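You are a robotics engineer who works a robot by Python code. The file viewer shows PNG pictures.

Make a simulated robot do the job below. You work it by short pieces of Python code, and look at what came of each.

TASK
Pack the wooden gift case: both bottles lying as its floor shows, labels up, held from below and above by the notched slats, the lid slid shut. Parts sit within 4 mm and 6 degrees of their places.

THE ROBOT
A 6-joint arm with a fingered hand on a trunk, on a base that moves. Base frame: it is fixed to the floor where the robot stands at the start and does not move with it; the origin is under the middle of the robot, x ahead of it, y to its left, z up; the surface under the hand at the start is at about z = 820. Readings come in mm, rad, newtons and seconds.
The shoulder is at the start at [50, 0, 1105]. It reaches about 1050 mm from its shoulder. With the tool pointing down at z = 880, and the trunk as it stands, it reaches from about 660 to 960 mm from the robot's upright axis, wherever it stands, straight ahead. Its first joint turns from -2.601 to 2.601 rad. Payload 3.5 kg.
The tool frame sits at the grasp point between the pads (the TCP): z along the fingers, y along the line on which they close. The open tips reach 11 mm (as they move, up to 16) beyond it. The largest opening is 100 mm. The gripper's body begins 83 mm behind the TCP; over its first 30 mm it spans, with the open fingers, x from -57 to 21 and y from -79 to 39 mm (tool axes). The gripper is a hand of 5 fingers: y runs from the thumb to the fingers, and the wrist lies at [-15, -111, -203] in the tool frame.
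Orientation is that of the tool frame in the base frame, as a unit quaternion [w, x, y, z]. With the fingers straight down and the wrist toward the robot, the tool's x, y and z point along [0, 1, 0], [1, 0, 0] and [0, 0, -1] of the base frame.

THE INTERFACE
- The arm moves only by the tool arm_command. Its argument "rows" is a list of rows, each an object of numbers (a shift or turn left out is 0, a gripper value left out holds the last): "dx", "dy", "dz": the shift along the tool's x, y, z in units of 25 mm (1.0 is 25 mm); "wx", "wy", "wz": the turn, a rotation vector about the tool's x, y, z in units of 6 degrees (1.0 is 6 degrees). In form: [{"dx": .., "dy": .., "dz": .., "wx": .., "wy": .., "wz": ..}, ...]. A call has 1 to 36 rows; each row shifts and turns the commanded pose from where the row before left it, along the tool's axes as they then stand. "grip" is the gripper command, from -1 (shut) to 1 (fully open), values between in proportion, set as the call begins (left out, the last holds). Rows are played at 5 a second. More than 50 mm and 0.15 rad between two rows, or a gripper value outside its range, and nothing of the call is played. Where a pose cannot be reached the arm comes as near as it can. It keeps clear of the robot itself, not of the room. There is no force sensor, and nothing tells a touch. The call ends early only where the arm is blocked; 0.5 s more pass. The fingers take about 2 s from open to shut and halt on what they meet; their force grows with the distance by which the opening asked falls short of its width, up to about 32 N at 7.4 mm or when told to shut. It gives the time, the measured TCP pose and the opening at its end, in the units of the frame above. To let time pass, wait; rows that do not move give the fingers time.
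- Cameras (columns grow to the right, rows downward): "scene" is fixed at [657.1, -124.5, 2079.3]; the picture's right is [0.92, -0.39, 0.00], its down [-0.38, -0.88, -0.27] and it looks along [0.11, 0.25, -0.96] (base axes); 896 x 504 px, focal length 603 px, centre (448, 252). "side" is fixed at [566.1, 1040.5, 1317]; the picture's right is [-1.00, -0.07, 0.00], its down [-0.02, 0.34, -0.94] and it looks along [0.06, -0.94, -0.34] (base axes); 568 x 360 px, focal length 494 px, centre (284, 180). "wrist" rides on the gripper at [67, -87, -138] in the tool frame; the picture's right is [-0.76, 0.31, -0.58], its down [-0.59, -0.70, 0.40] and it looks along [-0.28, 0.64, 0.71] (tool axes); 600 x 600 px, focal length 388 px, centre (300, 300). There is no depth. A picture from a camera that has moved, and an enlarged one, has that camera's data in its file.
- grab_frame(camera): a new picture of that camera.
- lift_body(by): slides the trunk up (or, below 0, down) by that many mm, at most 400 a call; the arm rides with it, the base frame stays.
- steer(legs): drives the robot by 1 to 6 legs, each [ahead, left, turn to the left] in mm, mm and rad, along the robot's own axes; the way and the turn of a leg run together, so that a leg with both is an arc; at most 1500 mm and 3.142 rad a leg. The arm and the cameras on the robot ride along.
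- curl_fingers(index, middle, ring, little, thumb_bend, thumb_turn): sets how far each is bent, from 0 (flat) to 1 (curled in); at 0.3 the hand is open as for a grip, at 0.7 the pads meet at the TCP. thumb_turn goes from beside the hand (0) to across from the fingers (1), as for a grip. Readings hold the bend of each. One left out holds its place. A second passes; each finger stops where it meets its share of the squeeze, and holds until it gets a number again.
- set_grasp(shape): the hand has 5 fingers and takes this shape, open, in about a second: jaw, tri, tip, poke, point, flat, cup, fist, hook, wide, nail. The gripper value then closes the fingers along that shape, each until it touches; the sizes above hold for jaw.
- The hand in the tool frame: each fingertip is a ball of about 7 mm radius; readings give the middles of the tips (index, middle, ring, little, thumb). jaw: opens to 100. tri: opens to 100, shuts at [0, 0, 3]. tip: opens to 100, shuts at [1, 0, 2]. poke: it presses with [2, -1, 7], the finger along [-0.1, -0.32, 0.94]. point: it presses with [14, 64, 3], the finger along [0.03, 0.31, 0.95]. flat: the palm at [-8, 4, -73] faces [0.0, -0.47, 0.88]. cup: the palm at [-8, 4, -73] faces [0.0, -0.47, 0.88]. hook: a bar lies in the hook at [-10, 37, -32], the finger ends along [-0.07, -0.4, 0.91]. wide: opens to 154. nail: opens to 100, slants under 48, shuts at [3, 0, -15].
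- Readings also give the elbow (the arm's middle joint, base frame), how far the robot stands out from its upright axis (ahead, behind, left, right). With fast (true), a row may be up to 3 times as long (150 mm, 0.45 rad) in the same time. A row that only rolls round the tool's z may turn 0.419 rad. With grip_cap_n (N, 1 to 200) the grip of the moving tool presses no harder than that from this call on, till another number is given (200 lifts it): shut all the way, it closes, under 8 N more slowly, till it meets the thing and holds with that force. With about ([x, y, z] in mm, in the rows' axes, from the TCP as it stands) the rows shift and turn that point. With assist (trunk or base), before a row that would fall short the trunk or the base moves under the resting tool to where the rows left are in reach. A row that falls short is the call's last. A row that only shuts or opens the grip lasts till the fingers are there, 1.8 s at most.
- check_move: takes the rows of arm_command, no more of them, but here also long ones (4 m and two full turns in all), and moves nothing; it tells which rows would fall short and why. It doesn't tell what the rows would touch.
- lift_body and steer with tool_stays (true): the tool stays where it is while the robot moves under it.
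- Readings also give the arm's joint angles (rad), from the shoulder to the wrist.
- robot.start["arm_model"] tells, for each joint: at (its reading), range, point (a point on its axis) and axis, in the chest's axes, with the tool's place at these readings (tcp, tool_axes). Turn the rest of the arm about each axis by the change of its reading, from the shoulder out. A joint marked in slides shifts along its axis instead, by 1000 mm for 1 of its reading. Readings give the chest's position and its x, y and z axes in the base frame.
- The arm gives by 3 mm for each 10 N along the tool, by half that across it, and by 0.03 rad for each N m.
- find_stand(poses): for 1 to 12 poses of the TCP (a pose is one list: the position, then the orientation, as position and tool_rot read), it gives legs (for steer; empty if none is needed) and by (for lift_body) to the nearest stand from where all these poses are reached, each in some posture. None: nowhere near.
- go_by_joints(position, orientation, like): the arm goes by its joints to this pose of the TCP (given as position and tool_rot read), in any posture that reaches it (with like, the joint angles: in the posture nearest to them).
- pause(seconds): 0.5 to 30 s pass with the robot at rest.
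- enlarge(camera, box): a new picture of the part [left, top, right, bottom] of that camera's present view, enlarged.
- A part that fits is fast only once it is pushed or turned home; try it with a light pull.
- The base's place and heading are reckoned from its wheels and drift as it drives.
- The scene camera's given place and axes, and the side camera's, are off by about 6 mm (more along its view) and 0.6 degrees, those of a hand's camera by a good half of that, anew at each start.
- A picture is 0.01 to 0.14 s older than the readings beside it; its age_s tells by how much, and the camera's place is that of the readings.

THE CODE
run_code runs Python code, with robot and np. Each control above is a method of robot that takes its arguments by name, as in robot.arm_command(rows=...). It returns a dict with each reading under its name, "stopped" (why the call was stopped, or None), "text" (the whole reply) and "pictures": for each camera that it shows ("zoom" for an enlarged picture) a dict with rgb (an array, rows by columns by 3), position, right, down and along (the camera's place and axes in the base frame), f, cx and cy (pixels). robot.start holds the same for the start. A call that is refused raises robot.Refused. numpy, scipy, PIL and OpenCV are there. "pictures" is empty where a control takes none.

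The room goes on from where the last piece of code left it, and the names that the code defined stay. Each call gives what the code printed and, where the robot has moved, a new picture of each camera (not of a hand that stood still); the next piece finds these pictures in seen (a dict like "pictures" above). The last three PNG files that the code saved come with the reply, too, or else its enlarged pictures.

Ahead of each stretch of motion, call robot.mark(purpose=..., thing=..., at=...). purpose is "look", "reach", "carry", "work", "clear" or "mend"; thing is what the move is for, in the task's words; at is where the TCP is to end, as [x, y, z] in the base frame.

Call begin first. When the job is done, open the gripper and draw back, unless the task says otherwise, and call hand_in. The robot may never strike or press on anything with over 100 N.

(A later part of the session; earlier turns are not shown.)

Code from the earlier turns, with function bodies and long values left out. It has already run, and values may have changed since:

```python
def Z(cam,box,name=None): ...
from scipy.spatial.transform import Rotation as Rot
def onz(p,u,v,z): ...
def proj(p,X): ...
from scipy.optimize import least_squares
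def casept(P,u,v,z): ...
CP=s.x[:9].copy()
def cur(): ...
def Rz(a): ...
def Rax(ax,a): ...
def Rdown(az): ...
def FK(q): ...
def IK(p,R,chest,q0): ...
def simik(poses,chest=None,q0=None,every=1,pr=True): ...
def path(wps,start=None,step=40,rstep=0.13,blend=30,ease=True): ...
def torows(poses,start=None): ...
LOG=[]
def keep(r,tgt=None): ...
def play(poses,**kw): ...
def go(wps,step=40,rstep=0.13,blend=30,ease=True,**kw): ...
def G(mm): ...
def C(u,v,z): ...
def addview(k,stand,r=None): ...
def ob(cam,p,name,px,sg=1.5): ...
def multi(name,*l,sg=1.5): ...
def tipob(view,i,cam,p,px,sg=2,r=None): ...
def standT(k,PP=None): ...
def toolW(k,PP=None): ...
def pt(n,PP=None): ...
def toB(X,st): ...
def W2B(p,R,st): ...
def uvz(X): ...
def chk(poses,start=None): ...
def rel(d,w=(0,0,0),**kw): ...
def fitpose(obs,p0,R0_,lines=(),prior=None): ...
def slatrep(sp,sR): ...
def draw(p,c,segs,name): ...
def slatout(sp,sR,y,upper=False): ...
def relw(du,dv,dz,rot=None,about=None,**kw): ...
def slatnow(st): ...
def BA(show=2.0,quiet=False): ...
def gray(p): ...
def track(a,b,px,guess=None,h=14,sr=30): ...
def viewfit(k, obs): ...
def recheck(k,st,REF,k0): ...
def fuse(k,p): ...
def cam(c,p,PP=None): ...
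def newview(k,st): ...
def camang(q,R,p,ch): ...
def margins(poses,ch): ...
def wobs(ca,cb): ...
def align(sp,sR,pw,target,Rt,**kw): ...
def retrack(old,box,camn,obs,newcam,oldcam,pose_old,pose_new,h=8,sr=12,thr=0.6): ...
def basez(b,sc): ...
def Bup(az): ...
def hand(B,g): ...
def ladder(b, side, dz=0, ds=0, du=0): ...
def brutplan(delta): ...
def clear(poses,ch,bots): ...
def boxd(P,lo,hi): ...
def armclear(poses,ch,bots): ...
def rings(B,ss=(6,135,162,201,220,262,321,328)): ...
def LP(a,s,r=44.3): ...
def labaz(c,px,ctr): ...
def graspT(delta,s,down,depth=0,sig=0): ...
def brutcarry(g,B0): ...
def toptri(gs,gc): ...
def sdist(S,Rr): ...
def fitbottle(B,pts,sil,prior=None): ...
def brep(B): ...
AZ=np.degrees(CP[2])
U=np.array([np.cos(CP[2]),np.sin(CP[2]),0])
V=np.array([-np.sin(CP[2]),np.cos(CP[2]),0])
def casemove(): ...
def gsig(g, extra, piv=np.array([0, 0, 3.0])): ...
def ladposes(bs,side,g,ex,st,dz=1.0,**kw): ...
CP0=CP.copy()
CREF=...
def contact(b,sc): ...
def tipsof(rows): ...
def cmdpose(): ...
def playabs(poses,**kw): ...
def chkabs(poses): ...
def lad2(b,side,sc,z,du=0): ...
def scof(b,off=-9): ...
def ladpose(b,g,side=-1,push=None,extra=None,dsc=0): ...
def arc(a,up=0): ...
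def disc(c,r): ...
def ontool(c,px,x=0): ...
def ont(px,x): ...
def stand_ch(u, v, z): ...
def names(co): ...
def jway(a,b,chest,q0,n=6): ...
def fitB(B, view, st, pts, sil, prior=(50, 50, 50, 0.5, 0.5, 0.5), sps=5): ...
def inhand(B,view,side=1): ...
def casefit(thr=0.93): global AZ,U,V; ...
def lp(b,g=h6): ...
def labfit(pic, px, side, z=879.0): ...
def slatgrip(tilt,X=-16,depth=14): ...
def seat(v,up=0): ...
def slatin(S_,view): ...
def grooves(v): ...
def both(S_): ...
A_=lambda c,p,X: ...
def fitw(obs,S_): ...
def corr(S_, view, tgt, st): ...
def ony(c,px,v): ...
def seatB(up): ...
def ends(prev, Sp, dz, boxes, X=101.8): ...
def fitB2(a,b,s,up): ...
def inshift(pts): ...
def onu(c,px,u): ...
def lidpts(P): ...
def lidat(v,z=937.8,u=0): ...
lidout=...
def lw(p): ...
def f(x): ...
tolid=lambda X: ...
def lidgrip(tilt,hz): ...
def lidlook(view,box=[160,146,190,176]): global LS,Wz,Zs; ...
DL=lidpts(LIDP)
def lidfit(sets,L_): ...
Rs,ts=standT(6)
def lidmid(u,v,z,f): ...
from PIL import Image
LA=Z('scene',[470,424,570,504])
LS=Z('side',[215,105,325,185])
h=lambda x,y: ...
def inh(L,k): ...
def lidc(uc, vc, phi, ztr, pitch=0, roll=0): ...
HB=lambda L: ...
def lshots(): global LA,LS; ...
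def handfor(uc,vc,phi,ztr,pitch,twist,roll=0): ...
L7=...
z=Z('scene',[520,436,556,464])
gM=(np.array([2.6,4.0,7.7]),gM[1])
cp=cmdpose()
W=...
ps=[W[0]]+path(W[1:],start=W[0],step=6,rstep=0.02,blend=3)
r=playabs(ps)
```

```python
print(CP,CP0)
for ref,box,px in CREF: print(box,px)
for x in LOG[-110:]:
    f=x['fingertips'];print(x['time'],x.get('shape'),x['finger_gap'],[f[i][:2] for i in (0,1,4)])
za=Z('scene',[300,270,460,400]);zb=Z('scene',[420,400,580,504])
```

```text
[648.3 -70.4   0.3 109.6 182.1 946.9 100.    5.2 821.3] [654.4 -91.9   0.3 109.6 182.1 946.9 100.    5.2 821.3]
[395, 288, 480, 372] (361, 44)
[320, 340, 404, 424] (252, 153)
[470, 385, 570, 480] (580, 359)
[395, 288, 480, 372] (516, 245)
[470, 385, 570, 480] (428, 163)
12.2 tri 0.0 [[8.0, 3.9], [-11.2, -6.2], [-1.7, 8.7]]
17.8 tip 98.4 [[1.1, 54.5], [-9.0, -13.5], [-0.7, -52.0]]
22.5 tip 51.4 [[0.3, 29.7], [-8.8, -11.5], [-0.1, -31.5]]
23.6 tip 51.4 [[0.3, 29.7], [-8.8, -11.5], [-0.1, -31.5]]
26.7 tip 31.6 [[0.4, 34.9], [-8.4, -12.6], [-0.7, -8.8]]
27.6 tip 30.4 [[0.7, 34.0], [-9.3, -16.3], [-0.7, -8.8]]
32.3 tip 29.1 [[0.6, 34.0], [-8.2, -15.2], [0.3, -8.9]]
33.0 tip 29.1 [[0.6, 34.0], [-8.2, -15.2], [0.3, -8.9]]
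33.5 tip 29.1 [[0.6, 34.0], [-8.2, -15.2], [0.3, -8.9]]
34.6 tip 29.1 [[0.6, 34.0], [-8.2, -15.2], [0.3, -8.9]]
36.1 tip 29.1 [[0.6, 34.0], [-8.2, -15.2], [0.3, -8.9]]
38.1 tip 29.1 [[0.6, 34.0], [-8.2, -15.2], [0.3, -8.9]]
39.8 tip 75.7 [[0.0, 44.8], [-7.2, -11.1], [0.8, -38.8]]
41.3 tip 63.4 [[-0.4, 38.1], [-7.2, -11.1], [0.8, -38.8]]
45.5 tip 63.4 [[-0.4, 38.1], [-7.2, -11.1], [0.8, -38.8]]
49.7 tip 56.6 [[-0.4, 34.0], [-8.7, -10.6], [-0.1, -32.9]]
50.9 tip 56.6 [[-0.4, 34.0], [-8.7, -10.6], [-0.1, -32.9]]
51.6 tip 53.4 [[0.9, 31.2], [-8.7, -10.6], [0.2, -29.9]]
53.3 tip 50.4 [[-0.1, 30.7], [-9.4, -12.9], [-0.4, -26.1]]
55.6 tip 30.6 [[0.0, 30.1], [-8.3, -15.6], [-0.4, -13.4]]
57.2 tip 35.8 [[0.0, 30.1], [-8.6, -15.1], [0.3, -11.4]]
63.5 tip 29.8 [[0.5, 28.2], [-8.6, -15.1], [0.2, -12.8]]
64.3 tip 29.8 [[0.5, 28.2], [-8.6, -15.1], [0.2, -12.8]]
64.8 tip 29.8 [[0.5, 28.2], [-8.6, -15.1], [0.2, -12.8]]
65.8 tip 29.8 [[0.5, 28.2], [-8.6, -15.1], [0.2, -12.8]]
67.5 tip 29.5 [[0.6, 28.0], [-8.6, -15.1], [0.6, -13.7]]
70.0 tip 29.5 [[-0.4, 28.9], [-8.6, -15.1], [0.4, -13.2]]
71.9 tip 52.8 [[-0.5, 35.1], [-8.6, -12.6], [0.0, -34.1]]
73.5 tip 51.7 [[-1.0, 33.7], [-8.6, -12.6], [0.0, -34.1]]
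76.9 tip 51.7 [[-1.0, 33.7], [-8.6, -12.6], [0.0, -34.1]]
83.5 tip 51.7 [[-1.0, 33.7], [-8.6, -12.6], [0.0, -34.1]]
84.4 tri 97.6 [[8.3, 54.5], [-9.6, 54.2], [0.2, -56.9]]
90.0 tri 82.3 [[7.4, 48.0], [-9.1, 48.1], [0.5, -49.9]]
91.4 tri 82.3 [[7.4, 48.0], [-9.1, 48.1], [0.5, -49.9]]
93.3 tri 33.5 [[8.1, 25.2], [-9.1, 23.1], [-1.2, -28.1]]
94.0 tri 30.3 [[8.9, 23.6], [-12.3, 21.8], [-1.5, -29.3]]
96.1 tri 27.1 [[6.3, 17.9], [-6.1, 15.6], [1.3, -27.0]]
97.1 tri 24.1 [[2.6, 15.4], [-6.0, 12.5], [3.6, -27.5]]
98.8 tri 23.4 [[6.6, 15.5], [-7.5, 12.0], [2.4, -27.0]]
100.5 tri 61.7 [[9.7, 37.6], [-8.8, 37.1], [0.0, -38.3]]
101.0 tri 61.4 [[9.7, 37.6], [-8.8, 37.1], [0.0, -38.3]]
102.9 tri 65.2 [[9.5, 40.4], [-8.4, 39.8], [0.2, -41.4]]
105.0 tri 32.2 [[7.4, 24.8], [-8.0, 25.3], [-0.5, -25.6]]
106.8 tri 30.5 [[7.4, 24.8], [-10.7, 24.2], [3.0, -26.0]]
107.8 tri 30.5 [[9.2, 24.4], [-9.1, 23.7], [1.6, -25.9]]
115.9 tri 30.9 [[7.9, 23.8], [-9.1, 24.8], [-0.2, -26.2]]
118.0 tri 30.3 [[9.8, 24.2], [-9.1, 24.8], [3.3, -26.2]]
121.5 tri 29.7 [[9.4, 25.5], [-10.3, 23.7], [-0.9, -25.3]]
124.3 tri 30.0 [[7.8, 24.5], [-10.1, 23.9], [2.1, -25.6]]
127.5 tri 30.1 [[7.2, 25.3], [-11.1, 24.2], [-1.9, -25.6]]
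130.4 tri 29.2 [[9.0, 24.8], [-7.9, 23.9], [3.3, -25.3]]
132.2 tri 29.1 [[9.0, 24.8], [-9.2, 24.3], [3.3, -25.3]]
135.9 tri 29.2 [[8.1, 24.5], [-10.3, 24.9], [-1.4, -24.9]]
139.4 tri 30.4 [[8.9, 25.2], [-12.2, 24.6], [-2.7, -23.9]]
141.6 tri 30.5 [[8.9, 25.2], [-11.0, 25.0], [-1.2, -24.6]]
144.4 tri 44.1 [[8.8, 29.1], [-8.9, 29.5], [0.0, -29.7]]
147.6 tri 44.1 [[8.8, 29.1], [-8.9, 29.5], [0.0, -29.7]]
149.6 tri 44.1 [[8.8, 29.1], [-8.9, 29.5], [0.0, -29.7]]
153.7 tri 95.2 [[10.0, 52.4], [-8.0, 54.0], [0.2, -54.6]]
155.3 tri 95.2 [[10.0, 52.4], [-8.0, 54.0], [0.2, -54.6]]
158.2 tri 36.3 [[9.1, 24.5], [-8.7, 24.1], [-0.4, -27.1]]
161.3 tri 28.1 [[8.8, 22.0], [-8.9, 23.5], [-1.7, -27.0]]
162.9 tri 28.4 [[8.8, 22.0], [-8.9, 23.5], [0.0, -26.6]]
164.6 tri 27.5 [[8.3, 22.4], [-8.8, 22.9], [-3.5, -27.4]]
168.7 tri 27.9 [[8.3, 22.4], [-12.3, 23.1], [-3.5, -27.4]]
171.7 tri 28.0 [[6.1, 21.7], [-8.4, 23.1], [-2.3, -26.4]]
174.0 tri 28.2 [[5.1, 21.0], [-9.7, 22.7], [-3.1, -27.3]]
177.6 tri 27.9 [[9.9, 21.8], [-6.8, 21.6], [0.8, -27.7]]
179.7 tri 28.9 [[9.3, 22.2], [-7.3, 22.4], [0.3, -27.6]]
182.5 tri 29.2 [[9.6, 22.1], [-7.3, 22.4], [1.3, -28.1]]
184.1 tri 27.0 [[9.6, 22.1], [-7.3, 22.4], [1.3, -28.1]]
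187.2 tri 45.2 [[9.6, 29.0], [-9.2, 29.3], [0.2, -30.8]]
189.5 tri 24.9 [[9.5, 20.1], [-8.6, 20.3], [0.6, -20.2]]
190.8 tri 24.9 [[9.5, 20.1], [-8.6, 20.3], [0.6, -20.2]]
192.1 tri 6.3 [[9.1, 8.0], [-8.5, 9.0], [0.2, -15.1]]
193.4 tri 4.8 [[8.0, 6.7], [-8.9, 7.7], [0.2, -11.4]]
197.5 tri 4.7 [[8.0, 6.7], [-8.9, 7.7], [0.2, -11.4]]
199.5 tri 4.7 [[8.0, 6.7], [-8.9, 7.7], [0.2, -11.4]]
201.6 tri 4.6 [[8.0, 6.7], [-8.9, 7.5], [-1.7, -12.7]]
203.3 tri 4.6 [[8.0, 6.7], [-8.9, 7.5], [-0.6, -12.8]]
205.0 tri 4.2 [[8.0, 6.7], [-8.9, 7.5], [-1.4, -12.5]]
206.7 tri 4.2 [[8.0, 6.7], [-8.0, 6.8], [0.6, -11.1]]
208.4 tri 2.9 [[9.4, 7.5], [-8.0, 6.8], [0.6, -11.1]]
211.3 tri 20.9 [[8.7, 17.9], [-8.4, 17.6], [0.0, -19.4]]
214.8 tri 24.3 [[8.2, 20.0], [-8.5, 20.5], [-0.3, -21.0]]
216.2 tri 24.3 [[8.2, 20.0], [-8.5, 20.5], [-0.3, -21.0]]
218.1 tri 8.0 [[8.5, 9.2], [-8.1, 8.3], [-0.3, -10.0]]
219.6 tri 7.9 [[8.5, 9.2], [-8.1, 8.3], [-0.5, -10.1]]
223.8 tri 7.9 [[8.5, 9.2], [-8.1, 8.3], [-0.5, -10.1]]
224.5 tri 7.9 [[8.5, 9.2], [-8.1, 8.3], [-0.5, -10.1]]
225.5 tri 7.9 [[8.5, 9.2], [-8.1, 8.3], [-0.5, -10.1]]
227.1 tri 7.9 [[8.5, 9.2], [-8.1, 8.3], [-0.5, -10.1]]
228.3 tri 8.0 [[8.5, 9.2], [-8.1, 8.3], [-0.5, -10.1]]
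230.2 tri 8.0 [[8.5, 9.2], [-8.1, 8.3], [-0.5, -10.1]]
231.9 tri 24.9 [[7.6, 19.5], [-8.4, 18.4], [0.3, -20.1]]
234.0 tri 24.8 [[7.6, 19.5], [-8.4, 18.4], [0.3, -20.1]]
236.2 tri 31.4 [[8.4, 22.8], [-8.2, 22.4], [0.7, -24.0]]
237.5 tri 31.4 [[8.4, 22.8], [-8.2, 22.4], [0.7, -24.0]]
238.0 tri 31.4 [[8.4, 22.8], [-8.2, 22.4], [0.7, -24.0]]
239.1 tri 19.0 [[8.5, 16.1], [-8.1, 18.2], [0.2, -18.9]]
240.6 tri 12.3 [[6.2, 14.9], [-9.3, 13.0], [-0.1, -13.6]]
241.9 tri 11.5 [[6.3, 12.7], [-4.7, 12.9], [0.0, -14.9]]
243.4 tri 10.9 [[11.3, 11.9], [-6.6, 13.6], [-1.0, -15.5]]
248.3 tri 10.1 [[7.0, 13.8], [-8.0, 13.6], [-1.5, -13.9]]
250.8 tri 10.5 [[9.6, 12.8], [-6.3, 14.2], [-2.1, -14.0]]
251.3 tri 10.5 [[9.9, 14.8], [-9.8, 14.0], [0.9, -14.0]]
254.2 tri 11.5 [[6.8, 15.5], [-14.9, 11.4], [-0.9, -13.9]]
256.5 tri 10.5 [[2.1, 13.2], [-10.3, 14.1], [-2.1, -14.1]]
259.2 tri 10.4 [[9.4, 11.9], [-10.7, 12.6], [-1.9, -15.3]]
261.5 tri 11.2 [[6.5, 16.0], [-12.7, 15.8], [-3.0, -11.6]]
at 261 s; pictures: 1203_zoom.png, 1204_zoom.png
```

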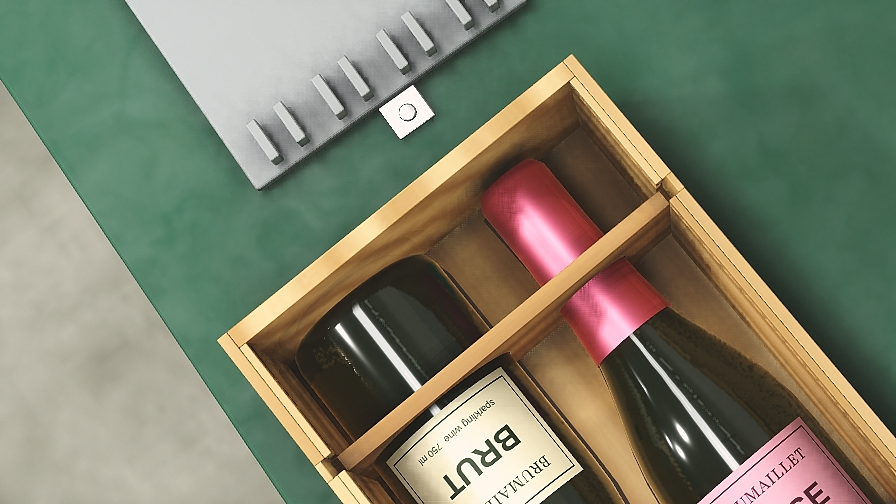

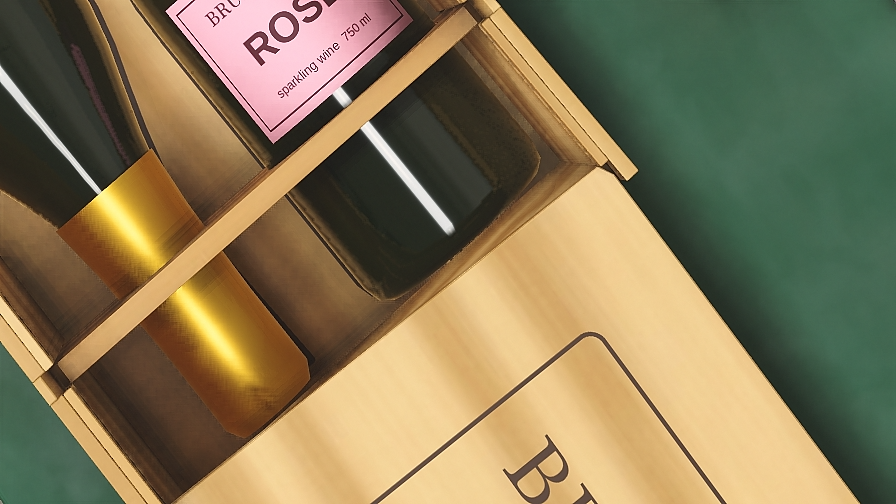

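```python
def setcase(P):
    global U,V,AZ
    CP[:3]=P;AZ=np.degrees(CP[2]);U=np.array([np.cos(CP[2]),np.sin(CP[2]),0]);V=np.array([-np.sin(CP[2]),np.cos(CP[2]),0])
A=[(109.65,182.1),(-109.65,182.1),(109.65,-182.1)];B=[onz(cam('scene',za),572,54,946.9),onz(cam('scene',za),218,338,946.9),onz(cam('scene',zb),637,168,946.9)]
def f(x):
    P=CP.copy();P[:3]=x;return np.concatenate([(casept(P,*a,946.9)-b)[:2] for a,b in zip(A,B)])
s=least_squares(f,CP[:3].copy(),x_scale=[1,1,.01]);print(s.x,s.fun);setcase(s.x)
d=CP[:2]-CP0[:2];print('shift',d@U[:2],d@V[:2],np.degrees(CP[2]-CP0[2]))
# wider reference boxes for the moved case
casefit(0.88)
L8=lidfit([('scene',LA,dict(lp=(518,65),lps=(541,76))),('side',LS,dict(lm=h(860,428),tm=h(683,178),tp=h(129,181),bpi=h(148,153),bmi=h(673,153)))],lidc(100,-171,-2,937.5,0.5,2.5))
g8=inh(L8,'w68')
z=Z('side',[290,144,314,164]);Image.fromarray(z['rgb']).resize((1136,720),Image.BICUBIC).save('a.png')
z=Z('side',[219,147,243,167]);Image.fromarray(z['rgb']).resize((1136,720),Image.BICUBIC).save('b.png')
z=Z('scene',[516,422,552,450]);Image.fromarray(z['rgb']).save('c.png')
```

```text
[651.2 -65.8   0.3] [ 0.2  0.6 -0.3 -0.2  0.  -0.4]
shift 4.342475351631357 25.95196183447131 2.179798614015169
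case shift u,v 4.1 25.4 turn 2.21 deg, n=4 res 0.24
res mm [ 0.6  1.6 -1.3 -1.  -0.1 -0.1 -0.3 -0.7  0.  -2.1 -0.3  1.4  0.8  1.7]
trail [ -21.  -519.4  937.4] lead -u [ -99.9 -161.6  938.3] lead +u [  99.  -173.3  945.6] yaw -3.34 pitch 0.75 roll 2.10
w68 tcp uvz [ -17.3 -512.8  945.3] g [3.6 6.9 7.8] lid yaw in hand -1.46 roll -2.00 tilt -18.37
at 261 s; pictures: a.png, b.png, c.png
```

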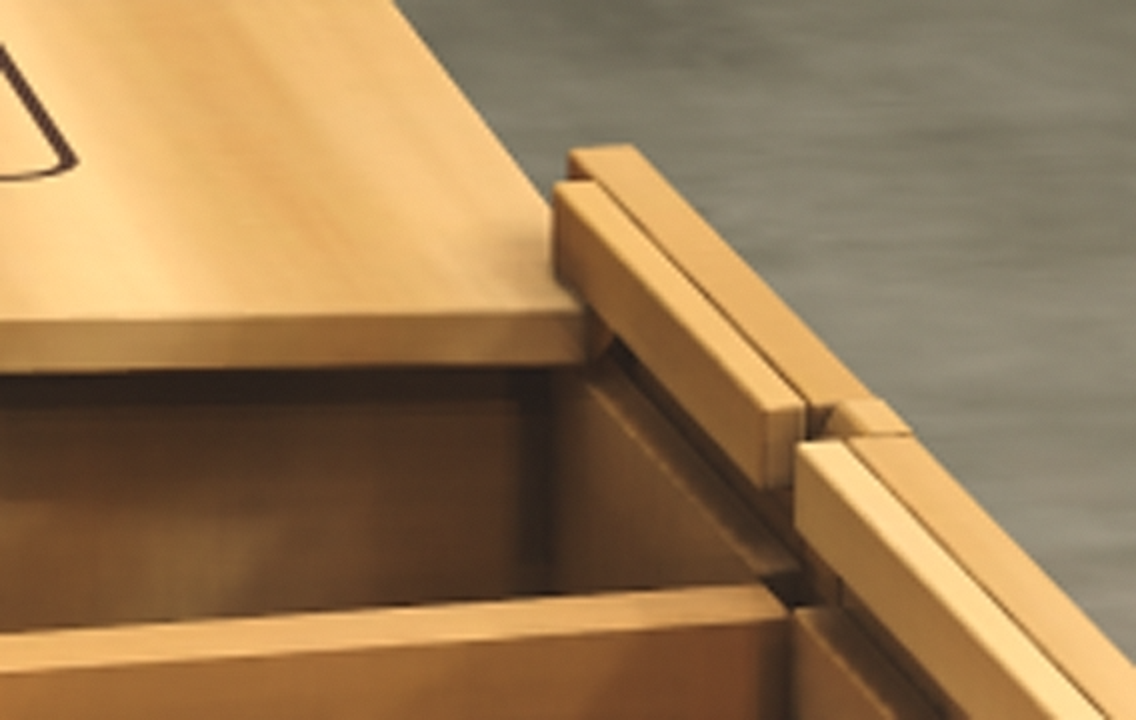

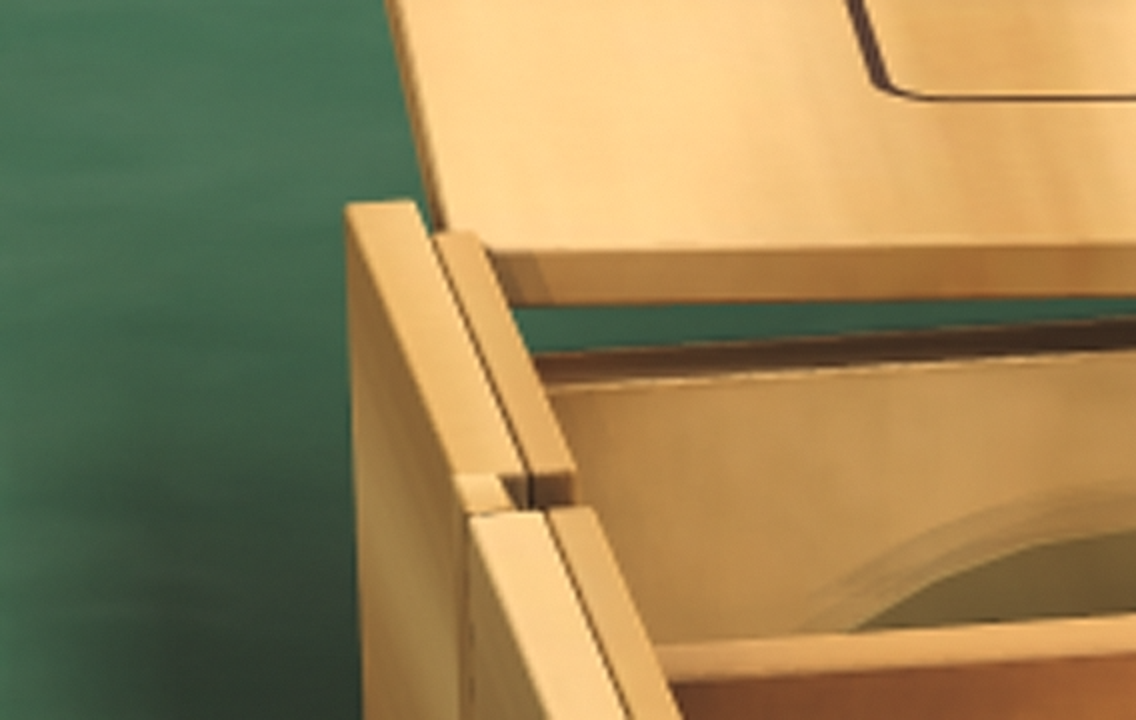

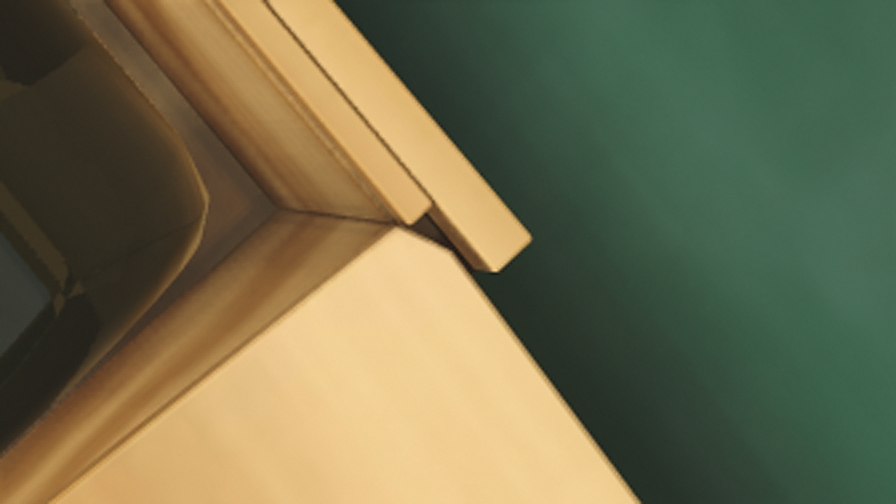

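```python
cp=cmdpose()
T1=handfor(99.5,-174.6,-2.8,937.6,-1.0,0,-1.0);T2=handfor(99.5,-174.6,-2.8,937.6,-0.8,0,-1.8)
print(cp[0],T1[0],uvz(Rs@cp[0]+ts),uvz(Rs@T1[0]+ts),np.degrees(Rot.from_matrix(T1[1]@cp[1].T).as_rotvec()))
ps=path([T1],start=cp,step=4,rstep=0.02,blend=0,ease=False);print(len(ps))
assert chkabs(ps)
robot.mark(purpose='mend',thing='lid',at=[float(x) for x in T2[0]])
r=playabs(ps)
print([r['fingertips'][i] for i in (0,1,4)])
LSm=Z('side',[215,105,325,185]);Image.fromarray(LSm['rgb']).resize((1136,720),Image.BICUBIC).save('a.png')
z=Z('scene',[516,422,552,450]);Image.fromarray(z['rgb']).save('c.png')
```

```text
[ 785.  -554.7  945.1] [ 790.3 -564.   945.3] [ -16.8 -507.6  945.1] [ -14.5 -518.   945.3] [-0.7  0.6 -1. ]
3
check: every row is in reach
fingertips at the last pose, as now bent (base frame): [[800.0, -575.0, 936.0], [782.0, -580.0, 936.0], [768.0, -568.0, 1004.0], [761.0, -575.0, 1011.0], [784.0, -553.0, 947.0]]
t=262.5 pos [ 790.4 -562.7  945.5] gap 1.9 stopped None err [0.1 1.3 0.2] roterr(deg) [0.07, -0.15, -0.25]
  q [0.044, 1.703, 0.0, 0.072, -0.302, -1.621, 1.271] chest [173.3, -508.5, 1101.6]
[[16.3, 12.7, 2.2], [-9.1, 13.1, 2.7], [0.3, -14.1, 3.6]]
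at 262 s; pictures: scene, wrist, side, a.png, c.png
```

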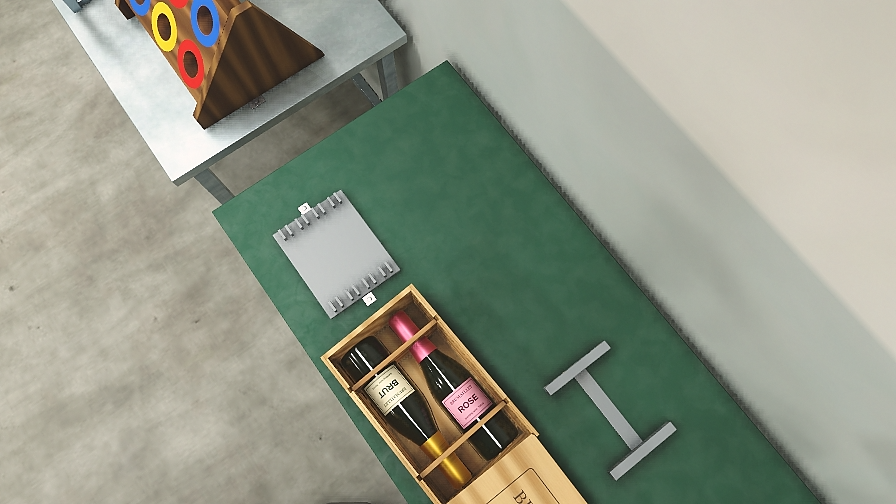

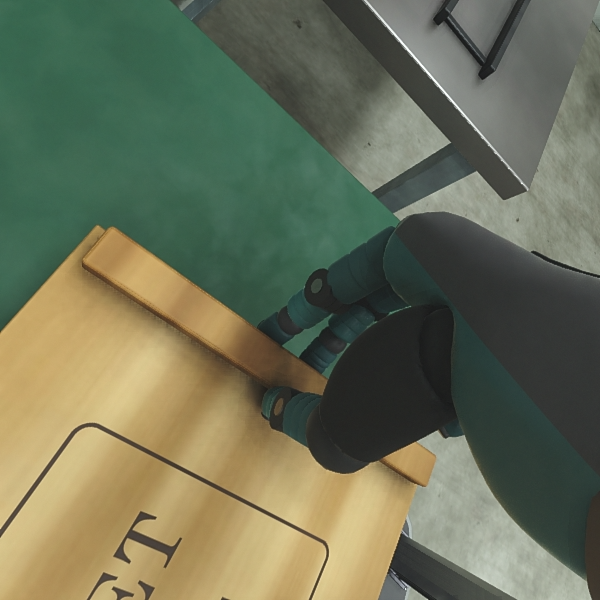

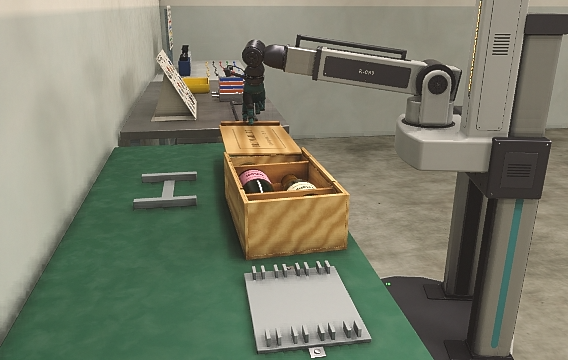

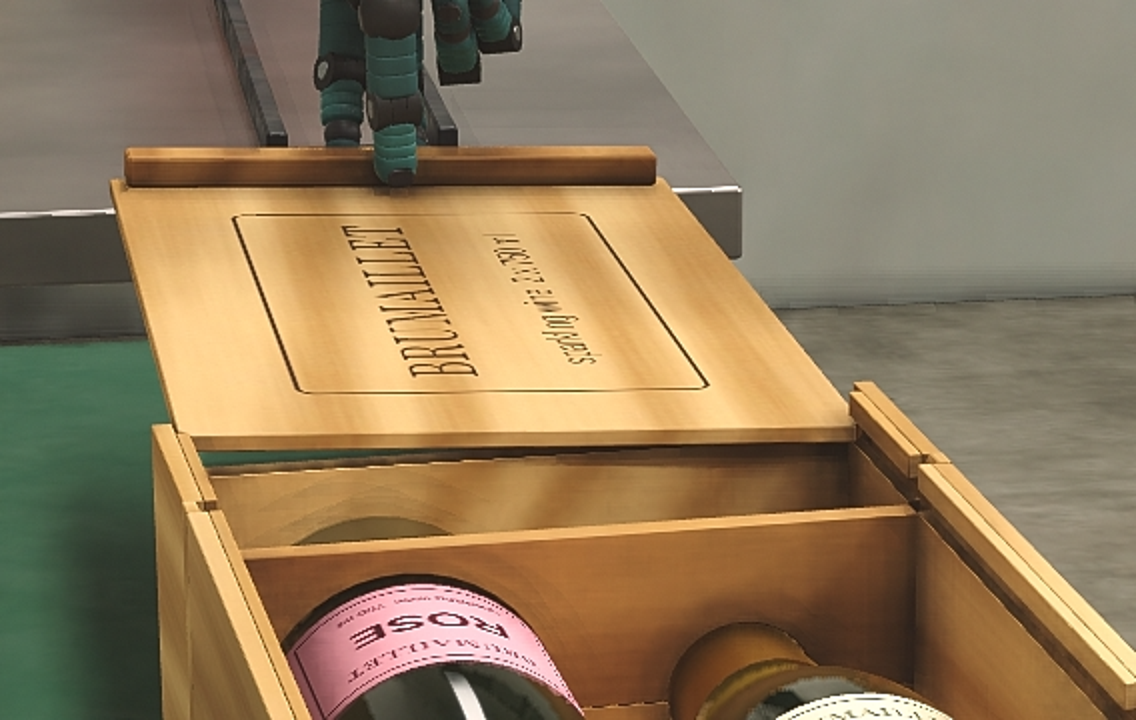

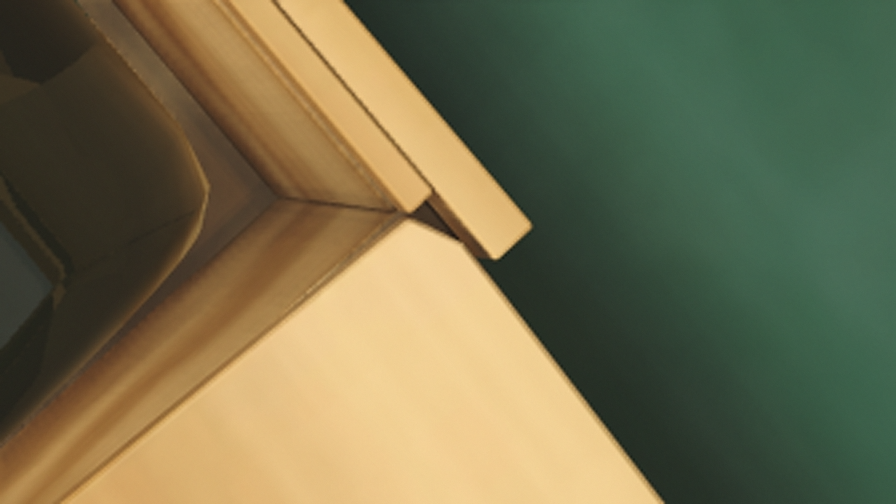

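```python
casefit(0.88)
cp=cmdpose()
T2=handfor(99.5,-176.3,-2.6,937.6,-0.8,0,-2.2)
print(cp[0],T2[0],uvz(Rs@cp[0]+ts),uvz(Rs@T2[0]+ts),np.degrees(Rot.from_matrix(T2[1]@cp[1].T).as_rotvec()))
ps=path([T2],start=cp,step=1,rstep=0.006,blend=0,ease=False);print(len(ps))
r=playabs(ps,grip_cap_n=12)
newview('w69',6)
print([r['fingertips'][i] for i in (0,1,4)])
LS=Z('side',[215,105,325,185]);Image.fromarray(LS['rgb']).resize((1136,720),Image.BICUBIC).save('a.png')
z=Z('scene',[516,422,552,450]);Image.fromarray(z['rgb']).save('c.png')
```

```text
case shift u,v 4.6 26.2 turn 2.36 deg, n=4 res 0.15
[ 790.1 -563.8  945.4] [ 793.6 -564.4  945.3] [ -16.5 -518.6  945.4] [ -13.3 -520.1  945.3] [-0.1  1.2  0.3]
4
t=263.6 pos [ 792.9 -563.5  945.7] gap 13.8 stopped None err [-0.7  0.9  0.4] roterr(deg) [0.18, -0.31, 0.17]
  q [0.044, 1.702, 0.0, 0.077, -0.305, -1.634, 1.251] chest [173.2, -508.7, 1101.6]
[[8.4, 12.3, 2.8], [-9.0, 14.0, 3.3], [0.1, -15.1, 3.3]]
at 264 s; pictures: scene, wrist, side, a.png, c.png
```

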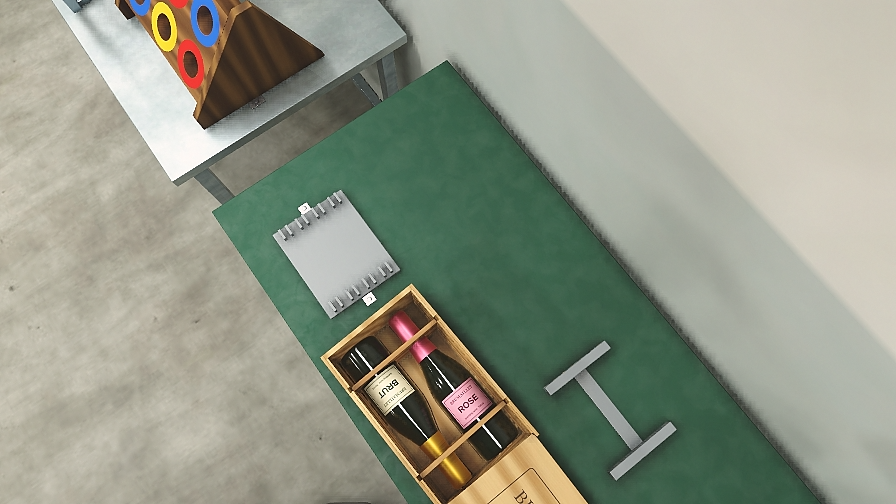

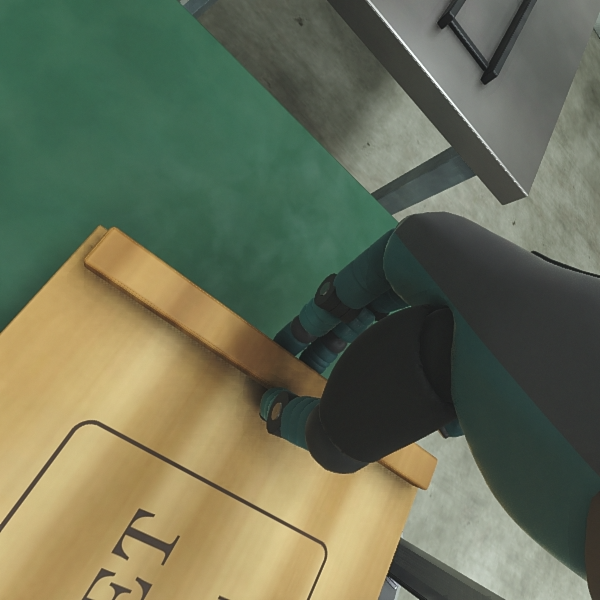

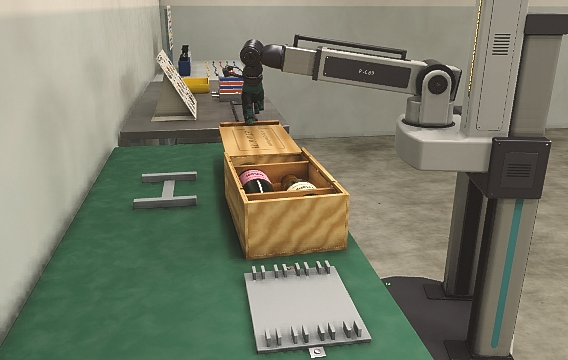

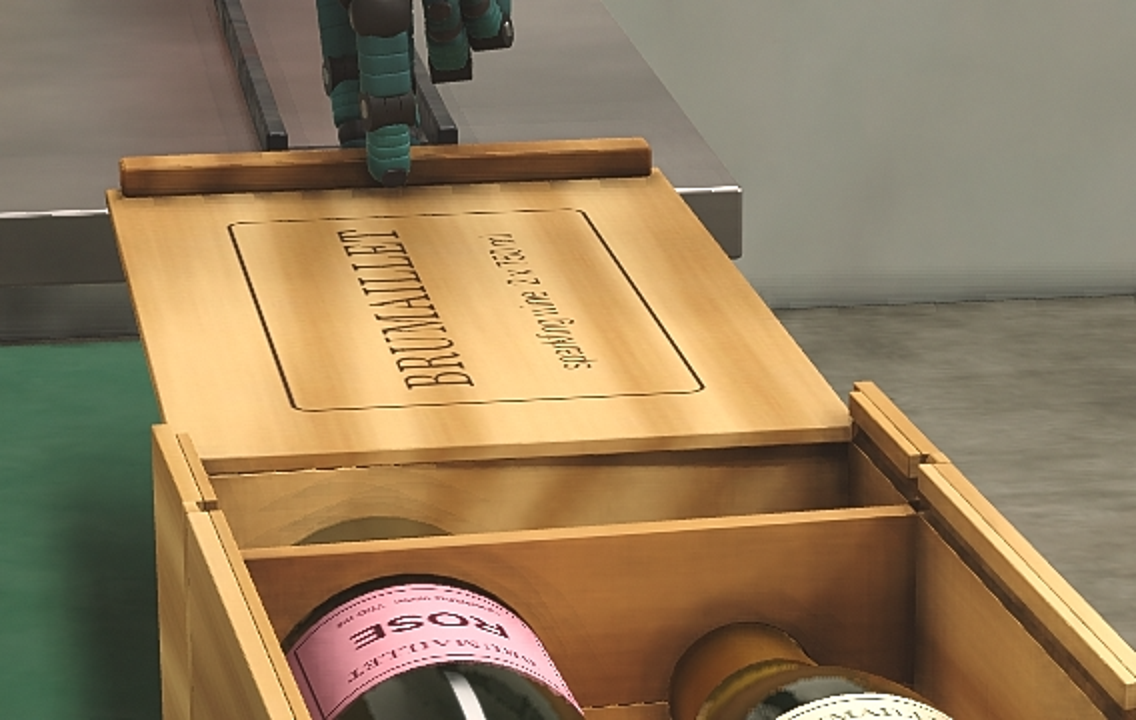

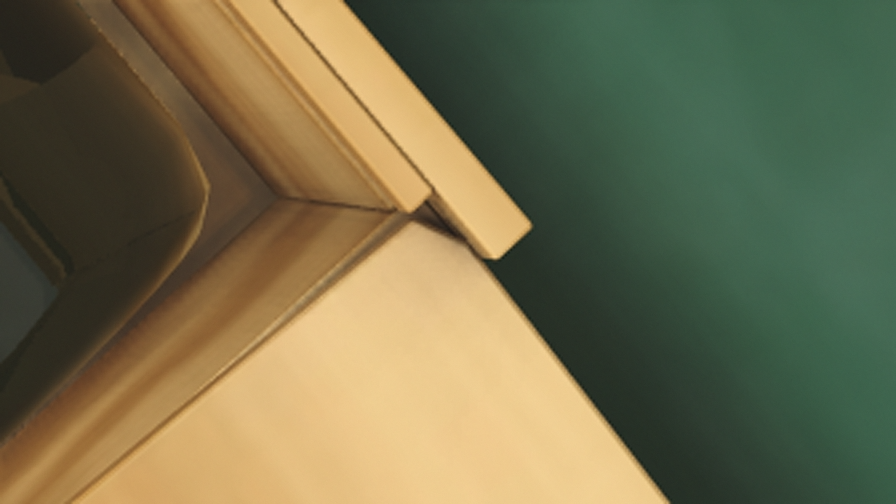

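```python
cp=cmdpose()
T=handfor(99.7,-163,-0.2,937.8,-0.8,0,-1.8)
print(cp[0],T[0],uvz(Rs@cp[0]+ts),uvz(Rs@T[0]+ts),np.degrees(Rot.from_matrix(T[1]@cp[1].T).as_rotvec()))
ps=path([T],start=cp,step=4,rstep=0.012,blend=0);print(len(ps))
robot.mark(purpose='work',thing='lid',at=[float(x) for x in T[0]])
r=playabs(ps)
newview('w70',6)
print([r['fingertips'][i] for i in (0,1,4)]);casefit(0.88)
LS=Z('side',[215,105,325,185]);Image.fromarray(LS['rgb']).resize((1136,720),Image.BICUBIC).save('a.png')
LA=Z('scene',[460,410,560,490]);Image.fromarray(LA['rgb']).save('c.png')
```

```text
[ 793.4 -564.4  945.3] [ 805.1 -551.6  945.5] [ -13.5 -520.   945.3] [   1.4 -511.3  945.5] [ 0.1 -0.4  2.4]
6
t=265.0 pos [ 805.1 -552.2  944.5] gap 14.4 stopped None err [ 0.  -0.6 -1. ] roterr(deg) [0.26, 0.1, -0.14]
  q [0.024, 1.7, 0.0, 0.087, -0.3, -1.627, 1.234] chest [173.3, -508.6, 1101.6]
[[7.5, 14.7, 2.4], [-9.0, 14.0, 3.3], [0.1, -15.1, 3.3]]
case shift u,v 4.8 26.3 turn 2.39 deg, n=4 res 0.13
at 265 s; pictures: scene, wrist, side, a.png, c.png
```

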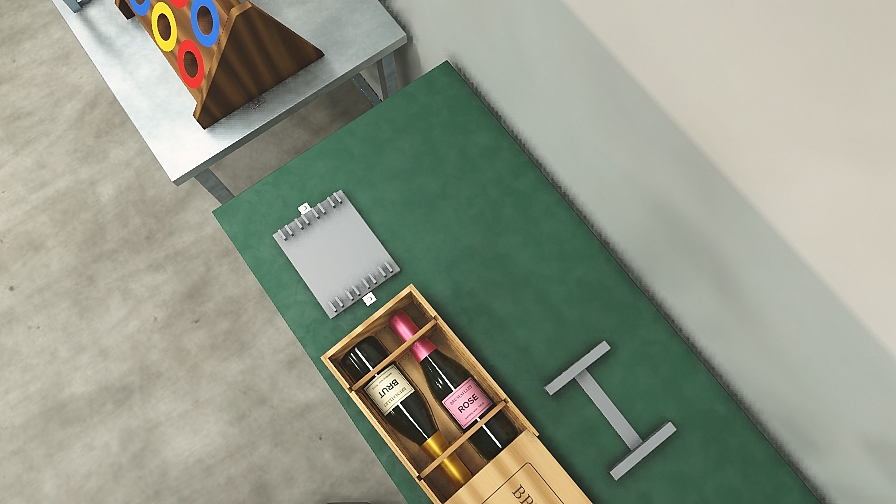

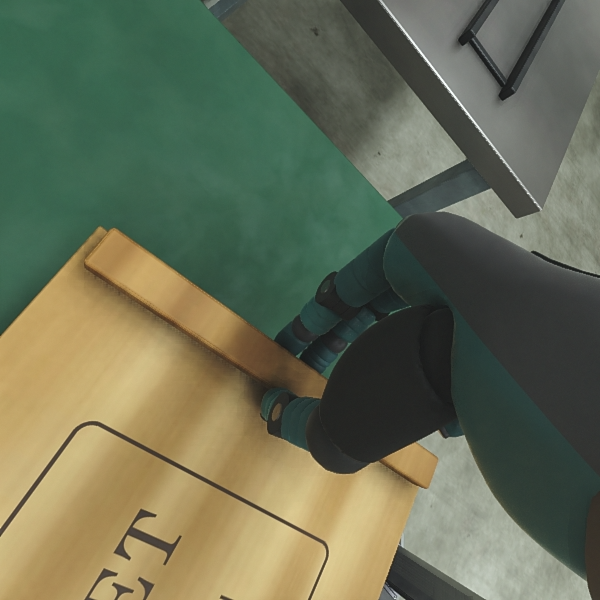

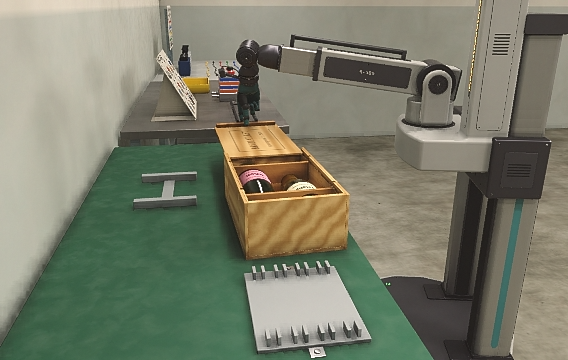

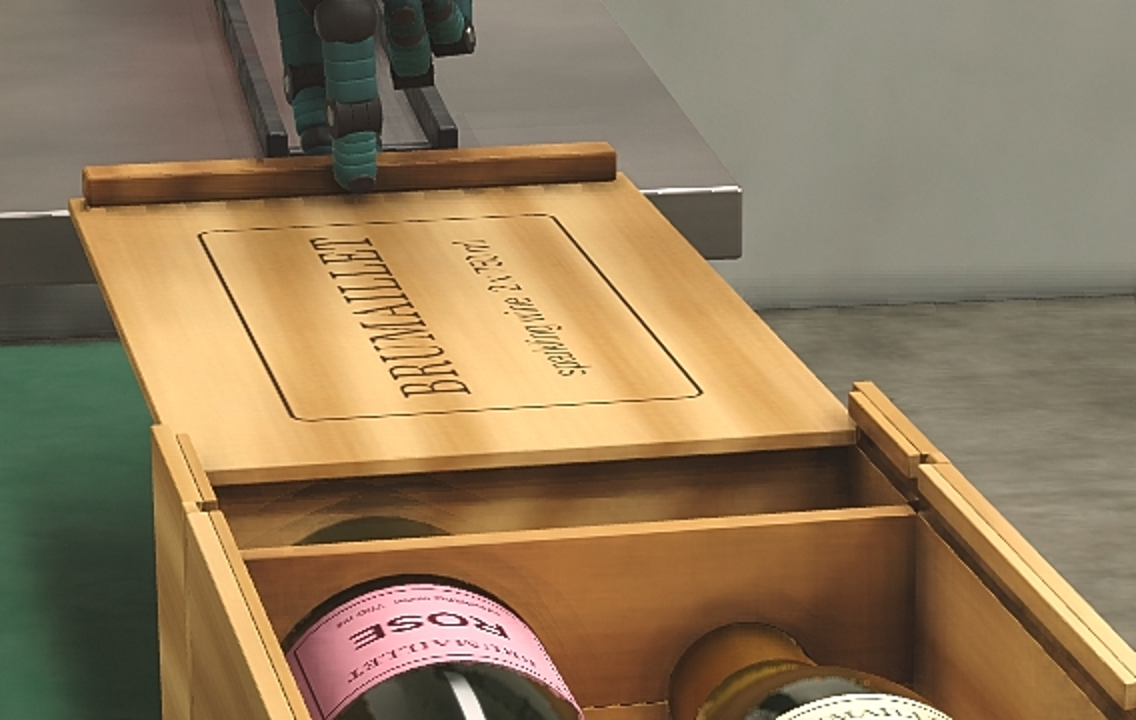

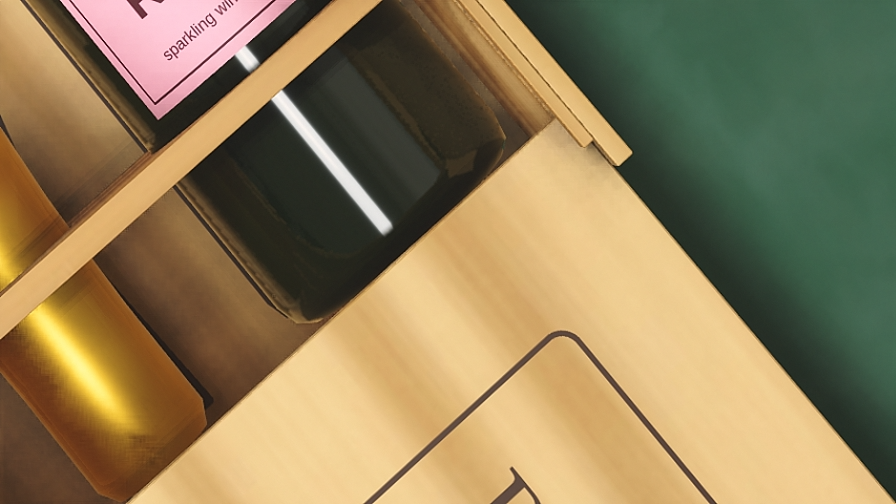

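```python
c=cam('scene',LA)
for px in [(622,172),(893,500),(553,119),(133,498)]: print(px,uvz(onz(c,*px,937.8)))
for px in [(505,0),(632,152)]: print(px,uvz(onz(c,*px,946.9)))
cs=cam('side',LS)
Lg=lidc(99.7,-163,0,937.8)
for k,px in dict(tp=h(69,199),tm=h(623,173),bpi=h(88,173),bmi=h(615,148),lm=h(853,429)).items():
    X=Lg[0]+Lg[1]@np.array(DL[k],float);print(k,proj(cs,X)-px)
print('wall end corners',proj(cs,C(109.65,-182.1,946.9))*2,proj(cs,C(-109.65,-182.1,946.9))*2,' seen (152,426),(872,381)')
draw(LS,cs,lidout(Lg),'a.png')
Wn=robot.grab_frame(camera='wrist')['pictures']['wrist'];Wref=Wn;draw(Wn,cam('w70',Wn),lidout(Lg),'b.png')
print(uvz(toolW('w70')[0]))
pw,Rw=toolW('w70');print([uvz(pw+Rw@np.array(f)) for f in r['fingertips']])
```

```text
(622, 172) [ 104.6 -185.3  937.8]
(893, 500) [ 103.3 -300.   937.8]
(553, 119) [  99.3 -161.5  937.8]
(133, 498) [ -60.3 -161.1  937.8]
(505, 0) [ 110.  -127.2  946.9]
(632, 152) [ 109.6 -182.   946.9]
tp [-0.5 -2.3]
tm [-0.8 -3. ]
bpi [-0.4  1.2]
bmi [0.1 0.9]
lm [ 0.9 -0. ]
wall end corners [151.5 424.6] [870.9 380.9]  seen (152,426),(872,381)
[   1.3 -512.2  944.5]
[array([   8.5, -525.4,  937.2]), array([  -8. , -524.2,  937. ]), array([ -20. , -510.9, 1002.9]), array([ -29.3, -516.6, 1009.7]), array([   1.6, -496.9,  946.4])]
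at 265 s; pictures: a.png, b.png
```

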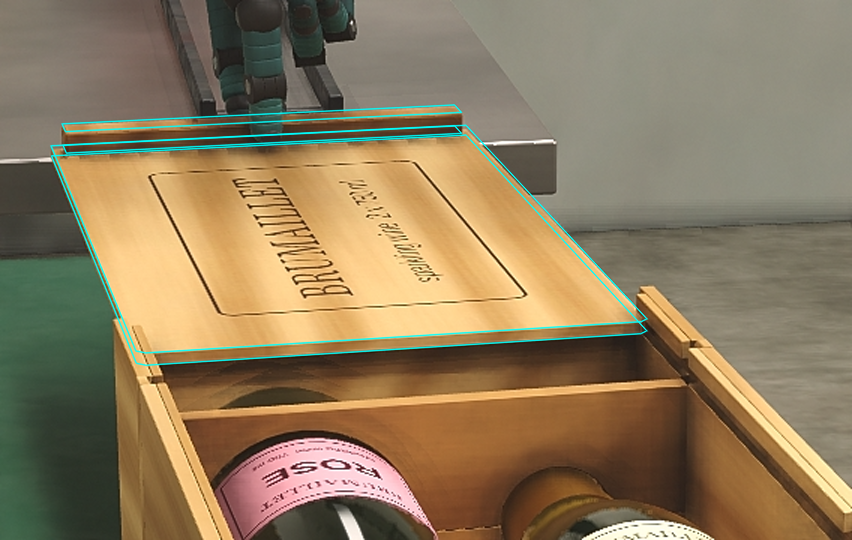

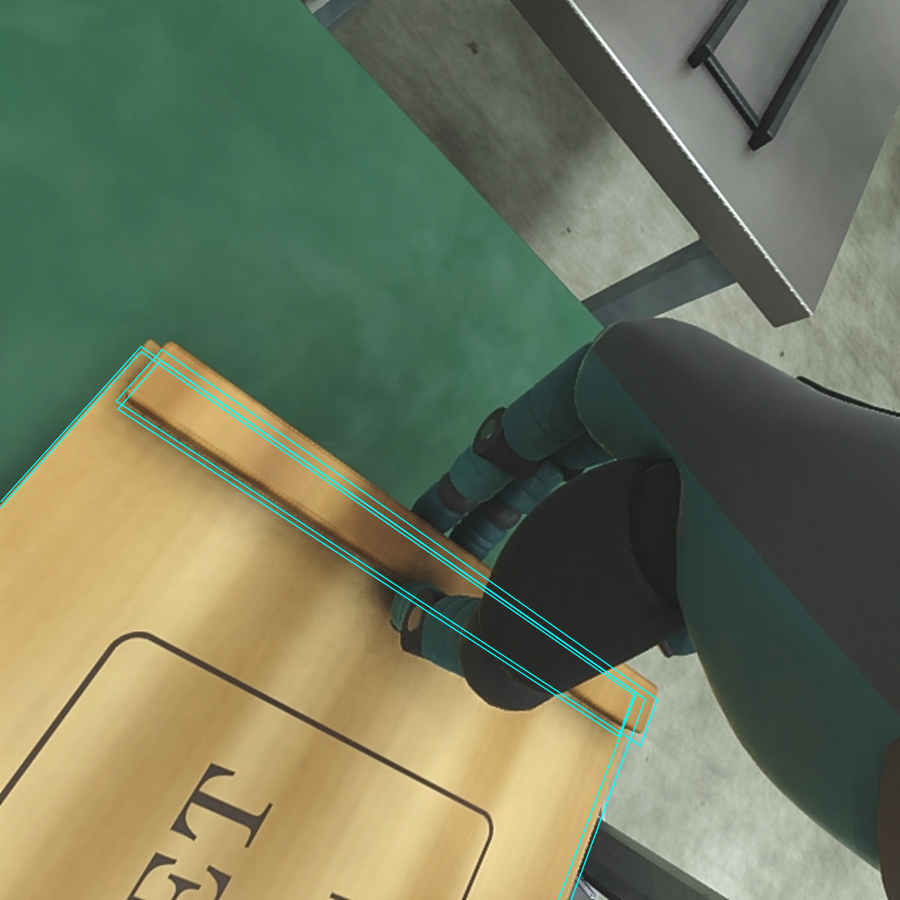

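```python
cp=cmdpose()
T=handfor(100.0,-86,0,937.8,-0.6,0,-1.6)
ps=path([T],start=cp,step=13,rstep=0.02,blend=0);print(len(ps))
assert chkabs(ps)
robot.mark(purpose='work',thing='lid',at=[float(x) for x in T[0]])
r=playabs(ps)
newview('w71',6)
print([r['fingertips'][i] for i in (0,1,4)]);casefit(0.88);inshift([(110,230),(92,424),(328,552)])
LS=Z('side',[215,105,325,185]);Image.fromarray(LS['rgb']).resize((1136,720),Image.BICUBIC).save('a.png')
LA=Z('scene',[430,380,570,490]);Image.fromarray(LA['rgb']).save('c.png')
```

```text
8
check: every row is in reach
fingertips at the last pose, as now bent (base frame): [[795.0, -487.0, 937.0], [779.0, -492.0, 938.0], [763.0, -483.0, 1004.0], [757.0, -491.0, 1011.0], [780.0, -463.0, 947.0]]
t=267.0 pos [ 784.3 -477.5  945. ] gap 14.7 stopped None err [-0.1  0.2 -0.5] roterr(deg) [-0.05, -0.14, -0.31]
  q [-0.11, 1.703, 0.0, 0.07, -0.307, -1.663, 1.363] chest [173.2, -508.5, 1101.6]
[[7.5, 14.7, 2.4], [-8.7, 13.8, 4.0], [0.1, -15.1, 3.3]]
case shift u,v 4.8 26.3 turn 2.39 deg, n=3 res 0.06
in-hand shift [([-1.0, 1.3], 1.0), ([0.5, 1.1], 1.0), ([1.9, 0.0], 1.0)]
at 267 s; pictures: scene, wrist, side, a.png, c.png
```

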